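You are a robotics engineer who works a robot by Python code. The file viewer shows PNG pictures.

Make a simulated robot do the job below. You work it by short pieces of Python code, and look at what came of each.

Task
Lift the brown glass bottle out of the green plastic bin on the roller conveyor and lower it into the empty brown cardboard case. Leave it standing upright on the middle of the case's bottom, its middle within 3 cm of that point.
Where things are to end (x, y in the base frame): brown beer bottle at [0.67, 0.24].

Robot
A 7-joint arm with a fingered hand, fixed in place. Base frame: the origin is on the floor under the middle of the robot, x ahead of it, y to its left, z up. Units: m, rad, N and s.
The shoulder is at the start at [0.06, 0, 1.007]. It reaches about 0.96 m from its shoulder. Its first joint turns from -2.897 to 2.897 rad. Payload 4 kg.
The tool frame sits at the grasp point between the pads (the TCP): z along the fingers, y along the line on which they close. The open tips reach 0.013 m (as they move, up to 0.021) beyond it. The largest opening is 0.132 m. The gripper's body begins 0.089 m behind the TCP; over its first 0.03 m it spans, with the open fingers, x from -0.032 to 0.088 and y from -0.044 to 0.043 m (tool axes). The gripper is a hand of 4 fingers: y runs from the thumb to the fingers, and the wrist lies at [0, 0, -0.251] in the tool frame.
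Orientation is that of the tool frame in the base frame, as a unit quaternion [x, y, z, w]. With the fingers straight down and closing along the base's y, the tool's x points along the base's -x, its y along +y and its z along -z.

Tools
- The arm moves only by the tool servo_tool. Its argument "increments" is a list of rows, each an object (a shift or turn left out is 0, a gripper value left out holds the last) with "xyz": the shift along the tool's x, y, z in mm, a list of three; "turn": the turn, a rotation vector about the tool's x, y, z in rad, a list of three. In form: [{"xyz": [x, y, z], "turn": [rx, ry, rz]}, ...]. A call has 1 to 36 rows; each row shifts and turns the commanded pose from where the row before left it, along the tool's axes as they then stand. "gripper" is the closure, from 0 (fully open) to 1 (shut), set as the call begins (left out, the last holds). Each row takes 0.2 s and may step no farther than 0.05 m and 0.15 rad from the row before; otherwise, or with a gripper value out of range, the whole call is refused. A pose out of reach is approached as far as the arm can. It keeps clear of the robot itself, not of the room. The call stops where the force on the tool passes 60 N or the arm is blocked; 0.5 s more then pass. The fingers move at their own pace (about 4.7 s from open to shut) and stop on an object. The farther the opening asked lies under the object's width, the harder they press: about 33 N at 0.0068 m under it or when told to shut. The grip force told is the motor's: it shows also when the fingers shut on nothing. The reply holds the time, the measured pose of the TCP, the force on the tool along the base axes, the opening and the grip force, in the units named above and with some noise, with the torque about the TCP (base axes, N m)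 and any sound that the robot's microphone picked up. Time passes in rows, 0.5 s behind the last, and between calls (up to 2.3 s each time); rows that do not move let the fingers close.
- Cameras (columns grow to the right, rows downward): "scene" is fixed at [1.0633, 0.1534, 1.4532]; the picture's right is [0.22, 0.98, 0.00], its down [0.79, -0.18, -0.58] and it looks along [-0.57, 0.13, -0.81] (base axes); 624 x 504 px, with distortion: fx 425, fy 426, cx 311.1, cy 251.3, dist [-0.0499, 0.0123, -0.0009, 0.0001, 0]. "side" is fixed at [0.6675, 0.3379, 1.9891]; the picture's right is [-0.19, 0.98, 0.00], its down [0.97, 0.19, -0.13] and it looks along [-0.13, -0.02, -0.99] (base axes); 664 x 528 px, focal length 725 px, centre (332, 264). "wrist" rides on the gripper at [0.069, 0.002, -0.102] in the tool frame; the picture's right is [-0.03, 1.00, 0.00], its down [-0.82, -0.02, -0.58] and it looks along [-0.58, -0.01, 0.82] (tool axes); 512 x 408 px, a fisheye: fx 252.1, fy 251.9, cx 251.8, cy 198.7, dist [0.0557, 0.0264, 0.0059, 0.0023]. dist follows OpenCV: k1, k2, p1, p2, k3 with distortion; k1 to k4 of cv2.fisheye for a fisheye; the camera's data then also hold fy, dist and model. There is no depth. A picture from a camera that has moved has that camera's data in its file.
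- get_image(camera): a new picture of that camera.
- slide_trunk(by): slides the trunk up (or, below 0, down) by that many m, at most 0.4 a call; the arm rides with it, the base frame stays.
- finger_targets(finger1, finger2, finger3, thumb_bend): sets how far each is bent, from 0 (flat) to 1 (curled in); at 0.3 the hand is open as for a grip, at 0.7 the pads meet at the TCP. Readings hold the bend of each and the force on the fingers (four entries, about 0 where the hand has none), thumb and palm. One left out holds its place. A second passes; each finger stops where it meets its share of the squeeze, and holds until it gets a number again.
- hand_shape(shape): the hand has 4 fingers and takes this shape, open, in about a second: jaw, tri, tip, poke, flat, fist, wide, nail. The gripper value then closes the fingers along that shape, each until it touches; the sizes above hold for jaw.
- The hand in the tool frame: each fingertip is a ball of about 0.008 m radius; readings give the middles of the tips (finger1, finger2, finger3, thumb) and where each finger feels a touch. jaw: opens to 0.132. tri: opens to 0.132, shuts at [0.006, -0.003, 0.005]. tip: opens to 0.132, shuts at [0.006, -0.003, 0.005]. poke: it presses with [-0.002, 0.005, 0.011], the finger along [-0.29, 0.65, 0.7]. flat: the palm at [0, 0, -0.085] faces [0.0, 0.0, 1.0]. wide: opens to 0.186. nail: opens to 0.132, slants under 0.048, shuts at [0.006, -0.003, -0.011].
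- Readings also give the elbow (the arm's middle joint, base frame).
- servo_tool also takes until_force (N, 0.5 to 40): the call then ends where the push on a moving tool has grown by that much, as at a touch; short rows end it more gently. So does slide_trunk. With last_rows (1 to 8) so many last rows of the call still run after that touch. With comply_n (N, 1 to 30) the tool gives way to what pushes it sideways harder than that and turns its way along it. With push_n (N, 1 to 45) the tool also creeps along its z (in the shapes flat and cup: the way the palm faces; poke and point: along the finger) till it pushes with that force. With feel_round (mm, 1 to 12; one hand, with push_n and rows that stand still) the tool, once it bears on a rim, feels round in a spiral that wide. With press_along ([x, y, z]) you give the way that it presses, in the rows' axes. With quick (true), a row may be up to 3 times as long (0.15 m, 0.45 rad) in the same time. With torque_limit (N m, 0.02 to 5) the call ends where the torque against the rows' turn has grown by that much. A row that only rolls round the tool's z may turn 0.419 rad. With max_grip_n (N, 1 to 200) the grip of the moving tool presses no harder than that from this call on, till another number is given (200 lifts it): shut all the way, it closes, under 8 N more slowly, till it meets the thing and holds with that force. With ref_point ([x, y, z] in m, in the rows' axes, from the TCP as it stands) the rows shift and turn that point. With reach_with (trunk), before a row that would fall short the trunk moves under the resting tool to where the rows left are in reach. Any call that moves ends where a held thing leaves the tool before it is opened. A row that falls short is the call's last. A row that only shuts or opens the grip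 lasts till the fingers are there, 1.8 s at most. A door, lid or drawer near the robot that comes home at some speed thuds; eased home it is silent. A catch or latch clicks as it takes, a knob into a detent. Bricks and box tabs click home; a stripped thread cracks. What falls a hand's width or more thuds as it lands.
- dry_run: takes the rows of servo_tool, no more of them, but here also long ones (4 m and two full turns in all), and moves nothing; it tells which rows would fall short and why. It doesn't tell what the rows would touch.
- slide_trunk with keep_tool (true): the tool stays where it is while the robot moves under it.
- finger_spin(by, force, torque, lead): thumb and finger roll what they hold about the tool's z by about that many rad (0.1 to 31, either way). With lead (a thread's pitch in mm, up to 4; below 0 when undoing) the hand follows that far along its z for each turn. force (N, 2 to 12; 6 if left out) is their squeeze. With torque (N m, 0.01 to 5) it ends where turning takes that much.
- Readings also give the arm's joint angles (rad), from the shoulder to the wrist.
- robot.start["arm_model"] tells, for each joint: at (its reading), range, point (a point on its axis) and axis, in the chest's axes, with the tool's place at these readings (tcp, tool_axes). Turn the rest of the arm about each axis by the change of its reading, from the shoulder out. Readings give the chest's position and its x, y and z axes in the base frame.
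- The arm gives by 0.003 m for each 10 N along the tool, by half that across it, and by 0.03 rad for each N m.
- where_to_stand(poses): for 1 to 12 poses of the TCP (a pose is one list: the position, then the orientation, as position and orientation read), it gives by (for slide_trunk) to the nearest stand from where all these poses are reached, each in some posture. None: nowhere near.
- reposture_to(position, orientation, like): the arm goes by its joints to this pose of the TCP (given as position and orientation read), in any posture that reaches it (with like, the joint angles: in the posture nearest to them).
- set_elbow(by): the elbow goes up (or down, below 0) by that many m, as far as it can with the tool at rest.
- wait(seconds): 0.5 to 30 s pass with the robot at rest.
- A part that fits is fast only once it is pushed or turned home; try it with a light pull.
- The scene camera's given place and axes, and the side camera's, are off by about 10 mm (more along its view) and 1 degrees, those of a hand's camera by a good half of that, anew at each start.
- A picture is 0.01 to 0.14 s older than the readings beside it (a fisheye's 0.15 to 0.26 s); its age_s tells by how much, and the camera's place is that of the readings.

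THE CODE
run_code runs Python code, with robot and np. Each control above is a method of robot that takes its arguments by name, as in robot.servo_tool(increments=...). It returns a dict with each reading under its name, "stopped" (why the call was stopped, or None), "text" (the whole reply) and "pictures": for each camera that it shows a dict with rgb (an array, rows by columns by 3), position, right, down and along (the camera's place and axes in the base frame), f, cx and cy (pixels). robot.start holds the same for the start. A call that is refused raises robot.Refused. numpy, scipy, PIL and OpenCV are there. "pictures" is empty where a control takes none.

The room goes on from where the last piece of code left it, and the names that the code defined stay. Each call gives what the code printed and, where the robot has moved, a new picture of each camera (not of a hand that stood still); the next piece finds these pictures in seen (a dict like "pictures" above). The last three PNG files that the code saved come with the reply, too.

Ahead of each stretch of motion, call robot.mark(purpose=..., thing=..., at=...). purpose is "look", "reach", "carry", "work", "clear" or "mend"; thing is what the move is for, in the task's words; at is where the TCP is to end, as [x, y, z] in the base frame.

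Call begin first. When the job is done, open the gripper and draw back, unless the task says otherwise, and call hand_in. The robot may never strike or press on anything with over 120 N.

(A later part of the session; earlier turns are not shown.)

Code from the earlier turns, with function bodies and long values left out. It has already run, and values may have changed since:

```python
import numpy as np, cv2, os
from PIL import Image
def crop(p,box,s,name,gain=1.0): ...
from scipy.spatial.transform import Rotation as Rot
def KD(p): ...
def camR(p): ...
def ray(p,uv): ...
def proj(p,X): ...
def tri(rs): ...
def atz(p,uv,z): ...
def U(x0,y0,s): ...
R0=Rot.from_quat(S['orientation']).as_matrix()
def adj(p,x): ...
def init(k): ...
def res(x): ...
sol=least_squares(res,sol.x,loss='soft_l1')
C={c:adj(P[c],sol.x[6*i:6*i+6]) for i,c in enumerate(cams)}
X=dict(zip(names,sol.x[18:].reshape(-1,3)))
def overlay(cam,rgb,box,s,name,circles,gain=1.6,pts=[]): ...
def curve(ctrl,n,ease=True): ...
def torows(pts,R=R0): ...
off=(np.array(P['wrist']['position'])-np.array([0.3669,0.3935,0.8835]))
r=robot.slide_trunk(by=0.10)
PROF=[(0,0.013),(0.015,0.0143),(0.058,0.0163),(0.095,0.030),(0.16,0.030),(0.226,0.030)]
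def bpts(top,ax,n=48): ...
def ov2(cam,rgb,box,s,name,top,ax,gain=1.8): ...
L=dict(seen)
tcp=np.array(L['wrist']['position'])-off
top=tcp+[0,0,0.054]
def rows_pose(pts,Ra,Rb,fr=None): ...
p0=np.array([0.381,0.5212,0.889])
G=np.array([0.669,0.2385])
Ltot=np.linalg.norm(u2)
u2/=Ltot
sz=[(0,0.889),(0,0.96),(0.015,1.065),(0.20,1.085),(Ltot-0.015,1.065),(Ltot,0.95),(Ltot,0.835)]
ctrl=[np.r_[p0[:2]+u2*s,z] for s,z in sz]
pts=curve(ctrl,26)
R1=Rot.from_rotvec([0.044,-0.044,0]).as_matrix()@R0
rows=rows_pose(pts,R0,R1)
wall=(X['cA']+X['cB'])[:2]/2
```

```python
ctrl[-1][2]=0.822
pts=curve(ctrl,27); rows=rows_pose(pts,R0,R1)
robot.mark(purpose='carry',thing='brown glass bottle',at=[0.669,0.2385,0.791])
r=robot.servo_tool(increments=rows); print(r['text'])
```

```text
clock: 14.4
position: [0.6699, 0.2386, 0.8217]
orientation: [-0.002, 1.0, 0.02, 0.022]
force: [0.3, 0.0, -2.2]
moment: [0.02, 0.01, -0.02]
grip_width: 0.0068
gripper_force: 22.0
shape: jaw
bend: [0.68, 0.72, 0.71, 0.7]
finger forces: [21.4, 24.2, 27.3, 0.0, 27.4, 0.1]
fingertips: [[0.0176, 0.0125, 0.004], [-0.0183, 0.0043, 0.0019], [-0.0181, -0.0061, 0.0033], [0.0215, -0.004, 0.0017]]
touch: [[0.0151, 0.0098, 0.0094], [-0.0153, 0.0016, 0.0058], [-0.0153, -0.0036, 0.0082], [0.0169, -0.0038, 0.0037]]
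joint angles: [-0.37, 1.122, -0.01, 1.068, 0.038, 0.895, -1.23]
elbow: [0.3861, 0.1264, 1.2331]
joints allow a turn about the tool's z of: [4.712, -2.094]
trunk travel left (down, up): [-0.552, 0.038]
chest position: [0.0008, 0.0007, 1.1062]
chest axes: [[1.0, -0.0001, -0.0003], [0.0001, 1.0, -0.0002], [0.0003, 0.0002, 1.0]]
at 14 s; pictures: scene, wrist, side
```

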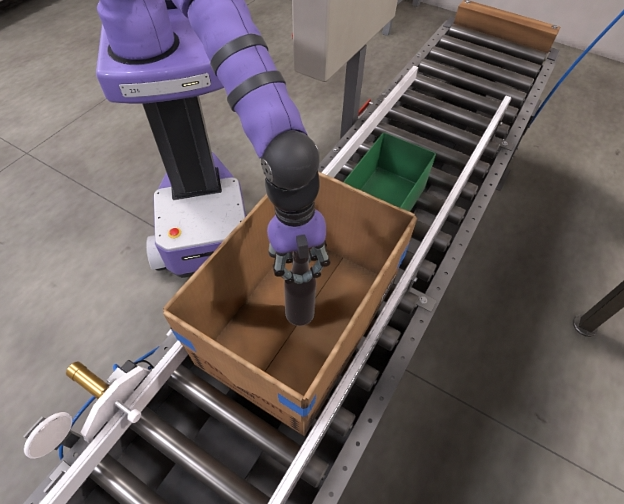

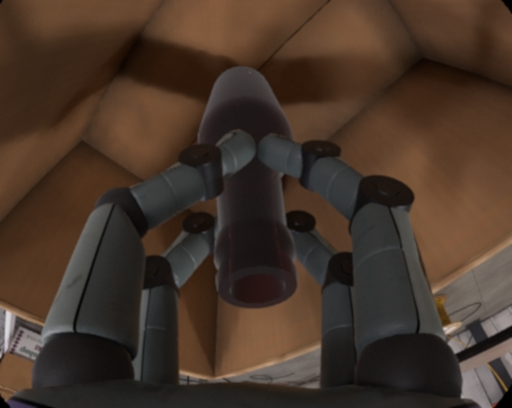

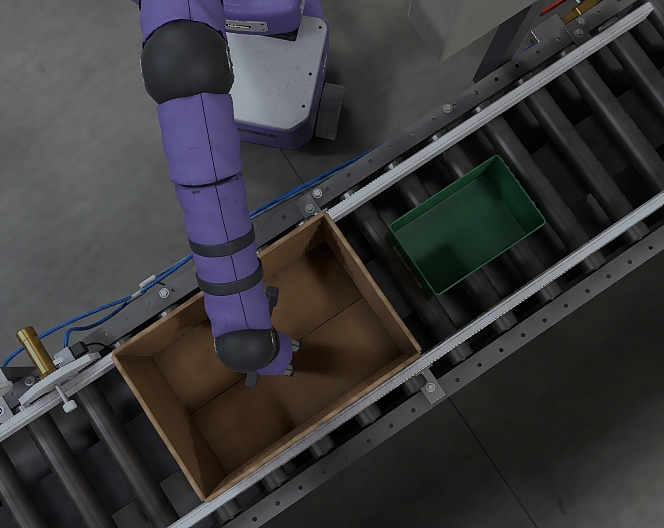

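```python
L=dict(seen); tcp=np.array(r['position'])
top=tcp+[0,0,0.054]
ov2(adj(L['wrist'],sol.x[12:18]),L['wrist']['rgb'],(140,55,370,320),4,'a.png',top,[0,0,1])
ov2(C['scene'],L['scene']['rgb'],(255,225,345,345),8,'b.png',top,[0,0,1])
```

```text
at 14 s; pictures: a.png, b.png
```

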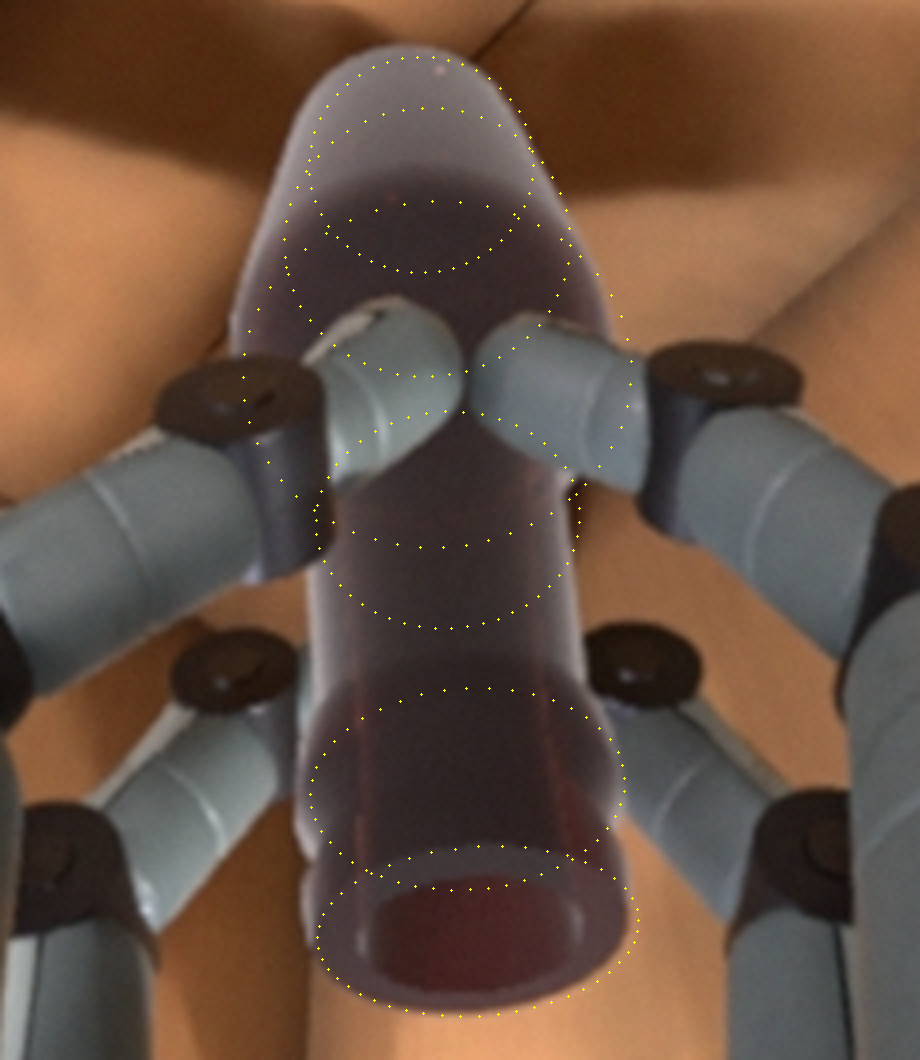

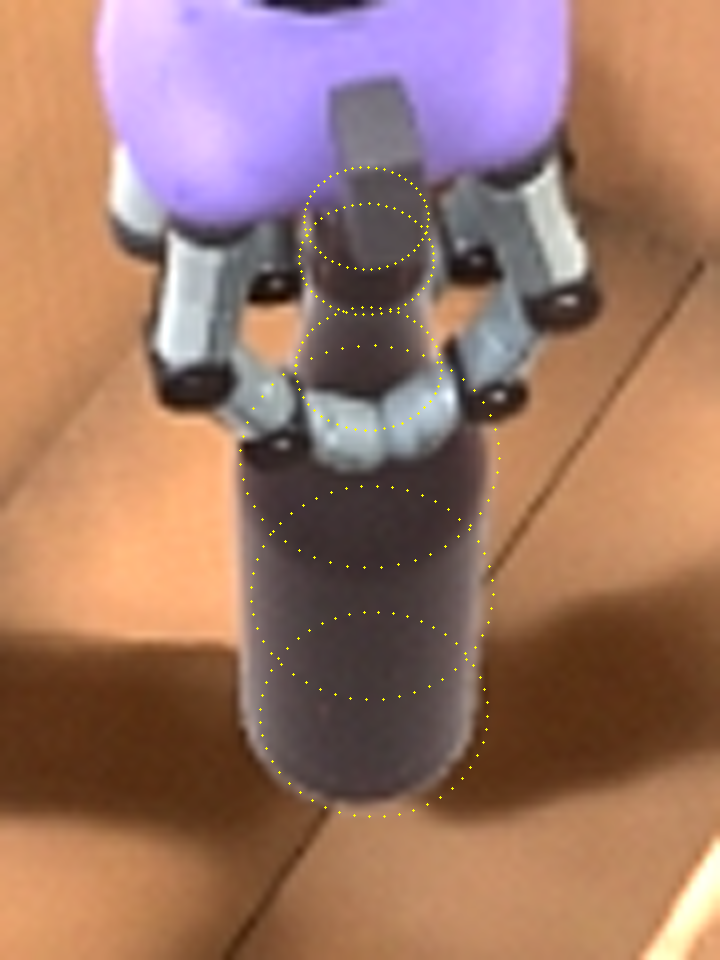

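```python
steps=[5,5,5,5,4,3,2,2,2,2,2,2,2]
rows=[{'xyz':[float(v) for v in R1.T@np.array([0,0,-s])]} for s in steps]
robot.mark(purpose='carry',thing='brown glass bottle',at=[0.670,0.2386,0.791])
r=robot.servo_tool(increments=rows,until_force=3.0); print(r['text'])
```

```text
clock: 17.0
position: [0.6674, 0.2393, 0.791]
orientation: [-0.001, 1.0, 0.02, 0.021]
force: [-0.6, 0.0, -1.9]
moment: [0.05, 0.04, -0.03]
grip_width: 0.0069
gripper_force: 21.9
shape: jaw
bend: [0.68, 0.72, 0.71, 0.7]
finger forces: [22.8, 24.9, 27.9, 0.0, 27.6, 0.1]
fingertips: [[0.0176, 0.0125, 0.004], [-0.0183, 0.0043, 0.0019], [-0.0181, -0.0061, 0.0033], [0.0215, -0.004, 0.0017]]
touch: [[0.0146, 0.0094, 0.0091], [-0.0153, 0.0023, 0.0056], [-0.0148, -0.0025, 0.0079], [0.0166, -0.0026, 0.0049]]
joint angles: [-0.37, 1.173, -0.005, 1.058, 0.035, 0.857, -1.227]
elbow: [0.3893, 0.1264, 1.2162]
joints allow a turn about the tool's z of: [4.712, -2.094]
trunk travel left (down, up): [-0.551, 0.039]
chest position: [0.0009, 0.0006, 1.1061]
chest axes: [[1.0, -0.0001, -0.0004], [0.0001, 1.0, -0.0001], [0.0004, 0.0001, 1.0]]
stopped in row 11: the force on the tool changed by as much as was asked; the commanded pose now lies on the row's line, as far along as the tool got
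at 17 s; pictures: scene, wrist, side
```

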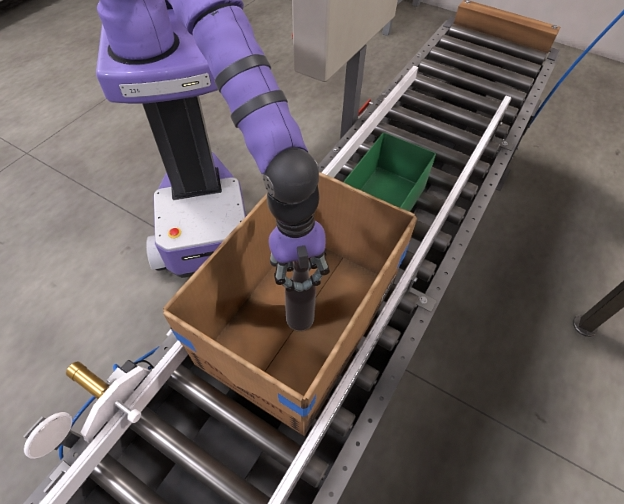

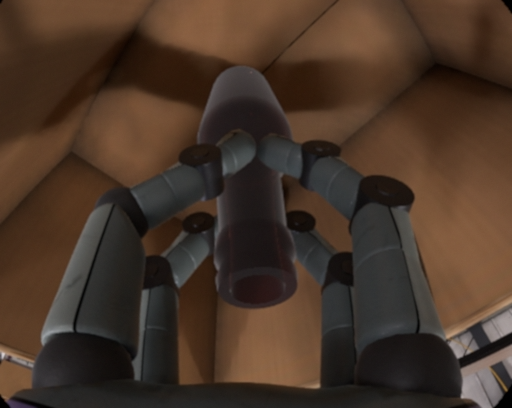

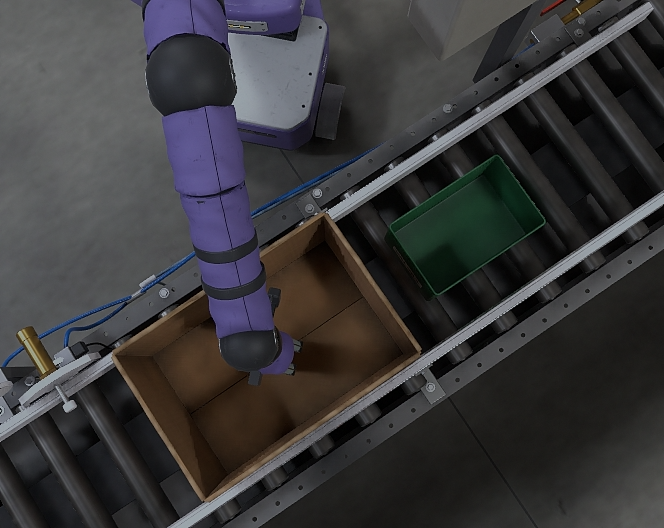

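```python
robot.mark(purpose='clear',thing='brown glass bottle',at=[0.668,0.239,0.790])
rows=[{'xyz':[float(v) for v in R1.T@np.array([0,0,-0.8])]}]+[{'xyz':[0,0,0]}]*4
r=robot.servo_tool(increments=rows,gripper=0.55); print(r['text'])
```

```text
clock: 18.8
position: [0.6672, 0.24, 0.7901]
orientation: [-0.002, 1.0, 0.019, 0.022]
force: [0.2, 0.1, 0.4]
mean force: [-0.07, 0.08, 0.07]
moment: [0.03, 0.02, -0.01]
grip_width: 0.0605
gripper_force: 0.1
shape: jaw
bend: [0.52, 0.52, 0.52, 0.52]
finger forces: [0.0, 0.0, 0.1, 0.0, 0.0, 0.1]
fingertips: [[0.0185, 0.0386, 0.0039], [-0.0179, 0.0381, 0.0051], [-0.0174, -0.039, 0.0046], [0.0187, -0.0378, 0.0049]]
joint angles: [-0.37, 1.175, -0.005, 1.056, 0.035, 0.855, -1.227]
elbow: [0.3935, 0.1278, 1.2142]
joints allow a turn about the tool's z of: [4.712, -2.094]
trunk travel left (down, up): [-0.551, 0.039]
chest position: [0.0007, 0.0006, 1.1062]
chest axes: [[1.0, -0.0001, -0.0002], [0.0001, 1.0, -0.0001], [0.0002, 0.0001, 1.0]]
at 19 s; pictures: scene, wrist, side
```

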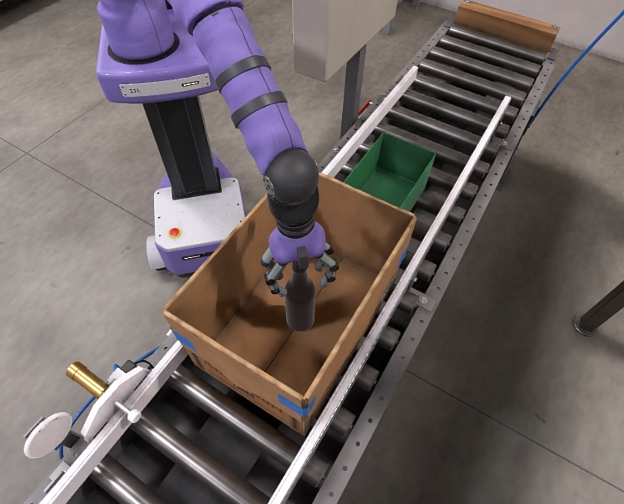

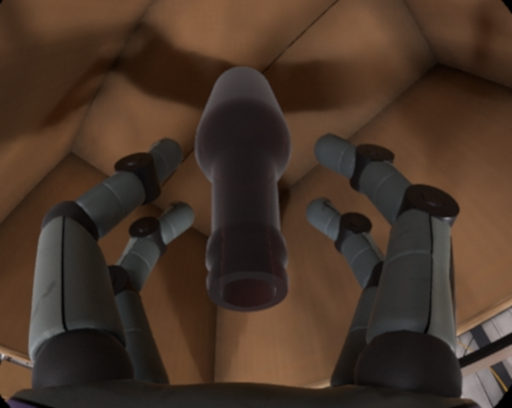

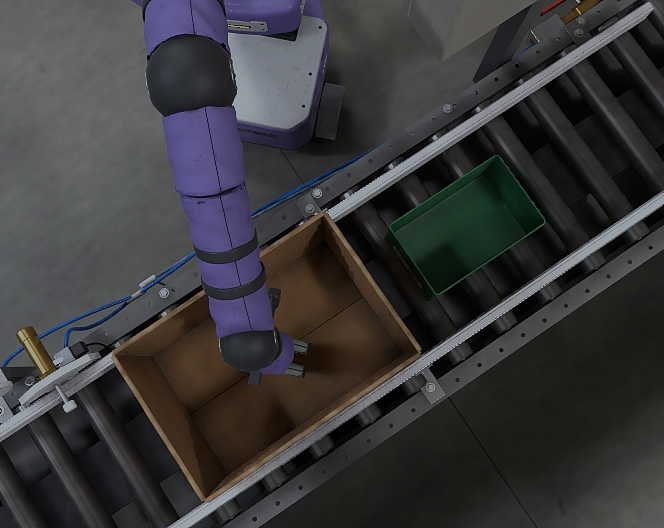

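```python
p0=np.array(r['position']); e=np.array([0.60,0.215,0.99])
pts=curve([p0,p0+[0,0,0.08],p0+[0,0,0.13],p0+[-0.01,-0.003,0.18],e],11)
robot.mark(purpose='clear',thing='brown glass bottle',at=[float(v) for v in e])
r=robot.servo_tool(increments=rows_pose(pts,R1,R1),gripper=0.0); print(r['text'])
```

```text
clock: 21.5
position: [0.6022, 0.2138, 0.9887]
orientation: [-0.002, 1.0, 0.019, 0.022]
force: [0.1, 0.7, -0.5]
moment: [-0.01, -0.01, -0.01]
grip_width: 0.1316
gripper_force: 0.0
shape: jaw
bend: [0.3, 0.3, 0.3, 0.3]
finger forces: [0.0, 0.0, 0.0, 0.0, 0.1, 0.0]
fingertips: [[0.0182, 0.0742, 0.0054], [-0.0181, 0.0745, 0.0047], [-0.0185, -0.0735, 0.0045], [0.0181, -0.0736, 0.005]]
joint angles: [-0.358, 0.681, 0.016, 1.405, 0.012, 0.998, -1.21]
elbow: [0.3066, 0.0934, 1.3671]
joints allow a turn about the tool's z of: [4.887, -2.443]
trunk travel left (down, up): [-0.551, 0.039]
chest position: [0.0008, 0.0006, 1.1062]
chest axes: [[1.0, -0.0001, -0.0003], [0.0001, 1.0, -0.0001], [0.0003, 0.0001, 1.0]]
at 21 s; pictures: scene, wrist, side
```

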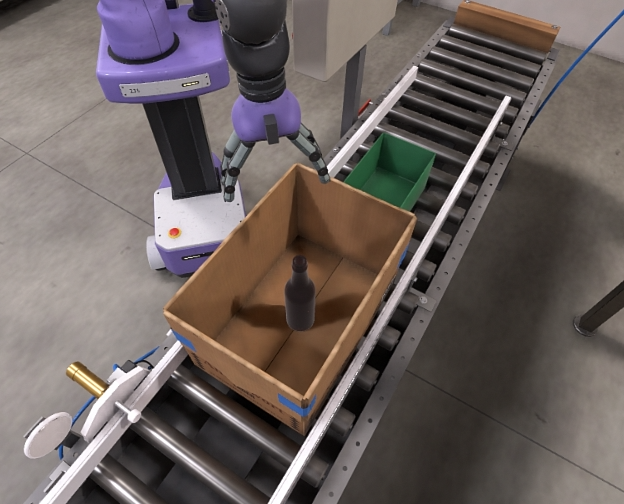

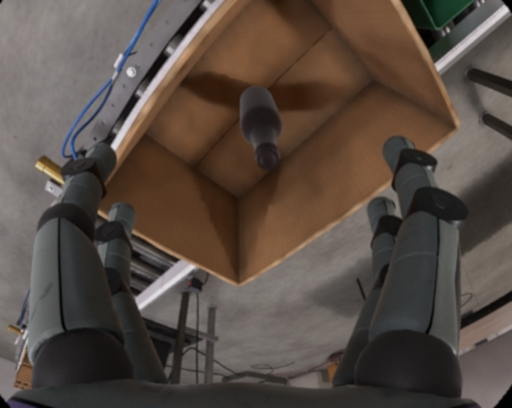

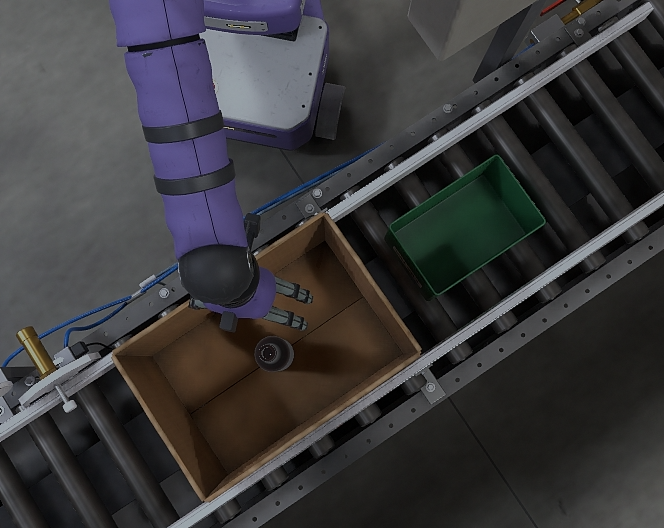

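```python
F=dict(seen)
M,e_=tri([ray(C['scene'],(299.5,261.5)),ray(C['side'],(268.5,353)),ray(adj(F['wrist'],sol.x[12:18]),(267,158))])
print(M.round(4),np.round(e_,4),'off target',np.linalg.norm(M[:2]-[0.67,0.24]).round(4),'off case middle',np.linalg.norm((M-sum(X['bot'+k] for k in 'ABCD')/4)[:2]).round(4))
ov2(C['scene'],F['scene']['rgb'],(255,235,345,345),7,'a.png',M,[0,0,1])
ov2(C['side'],F['side']['rgb'],(235,315,315,395),9,'b.png',M,[0,0,1],2.4)
```

```text
[0.6675 0.2383 0.8423] [0.001  0.0018 0.0009] off target 0.003 off case middle 0.0014
at 21 s; pictures: a.png, b.png
```

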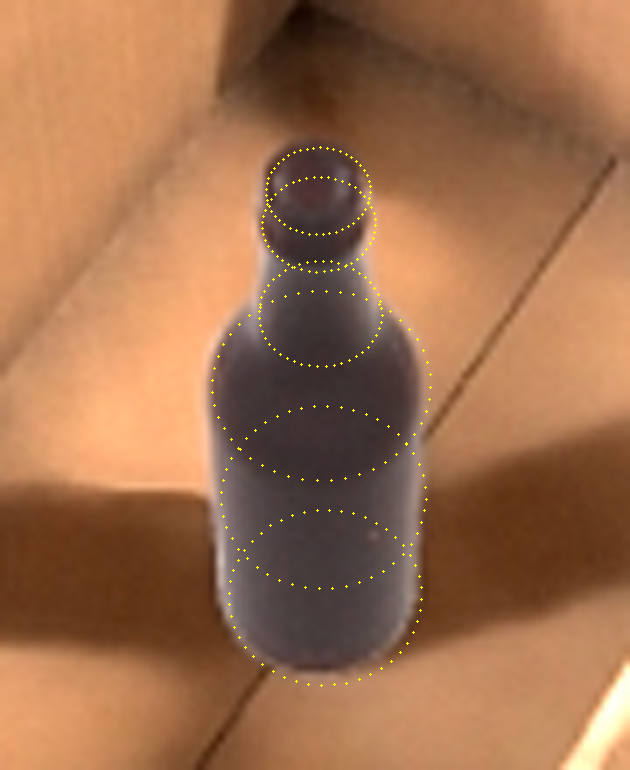

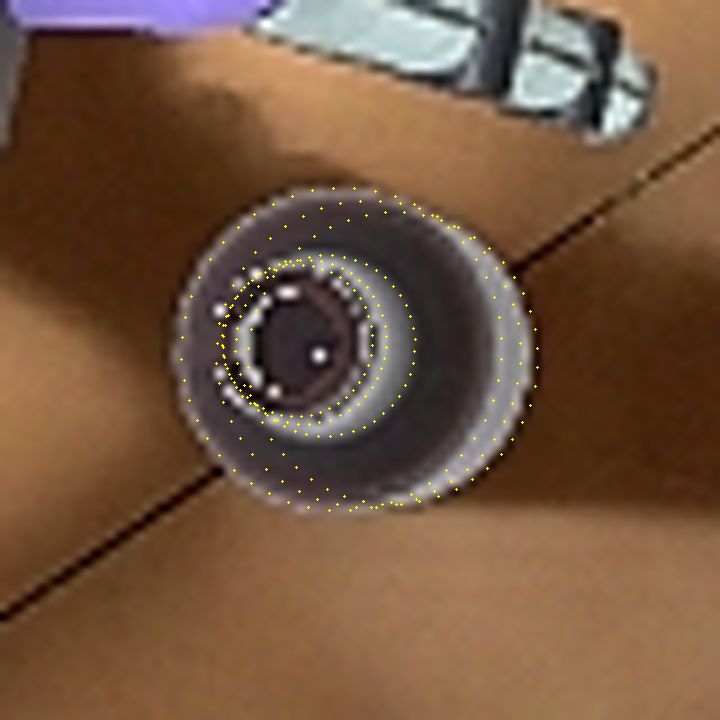

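Request:
hand_in()

```text
Handed in.
```

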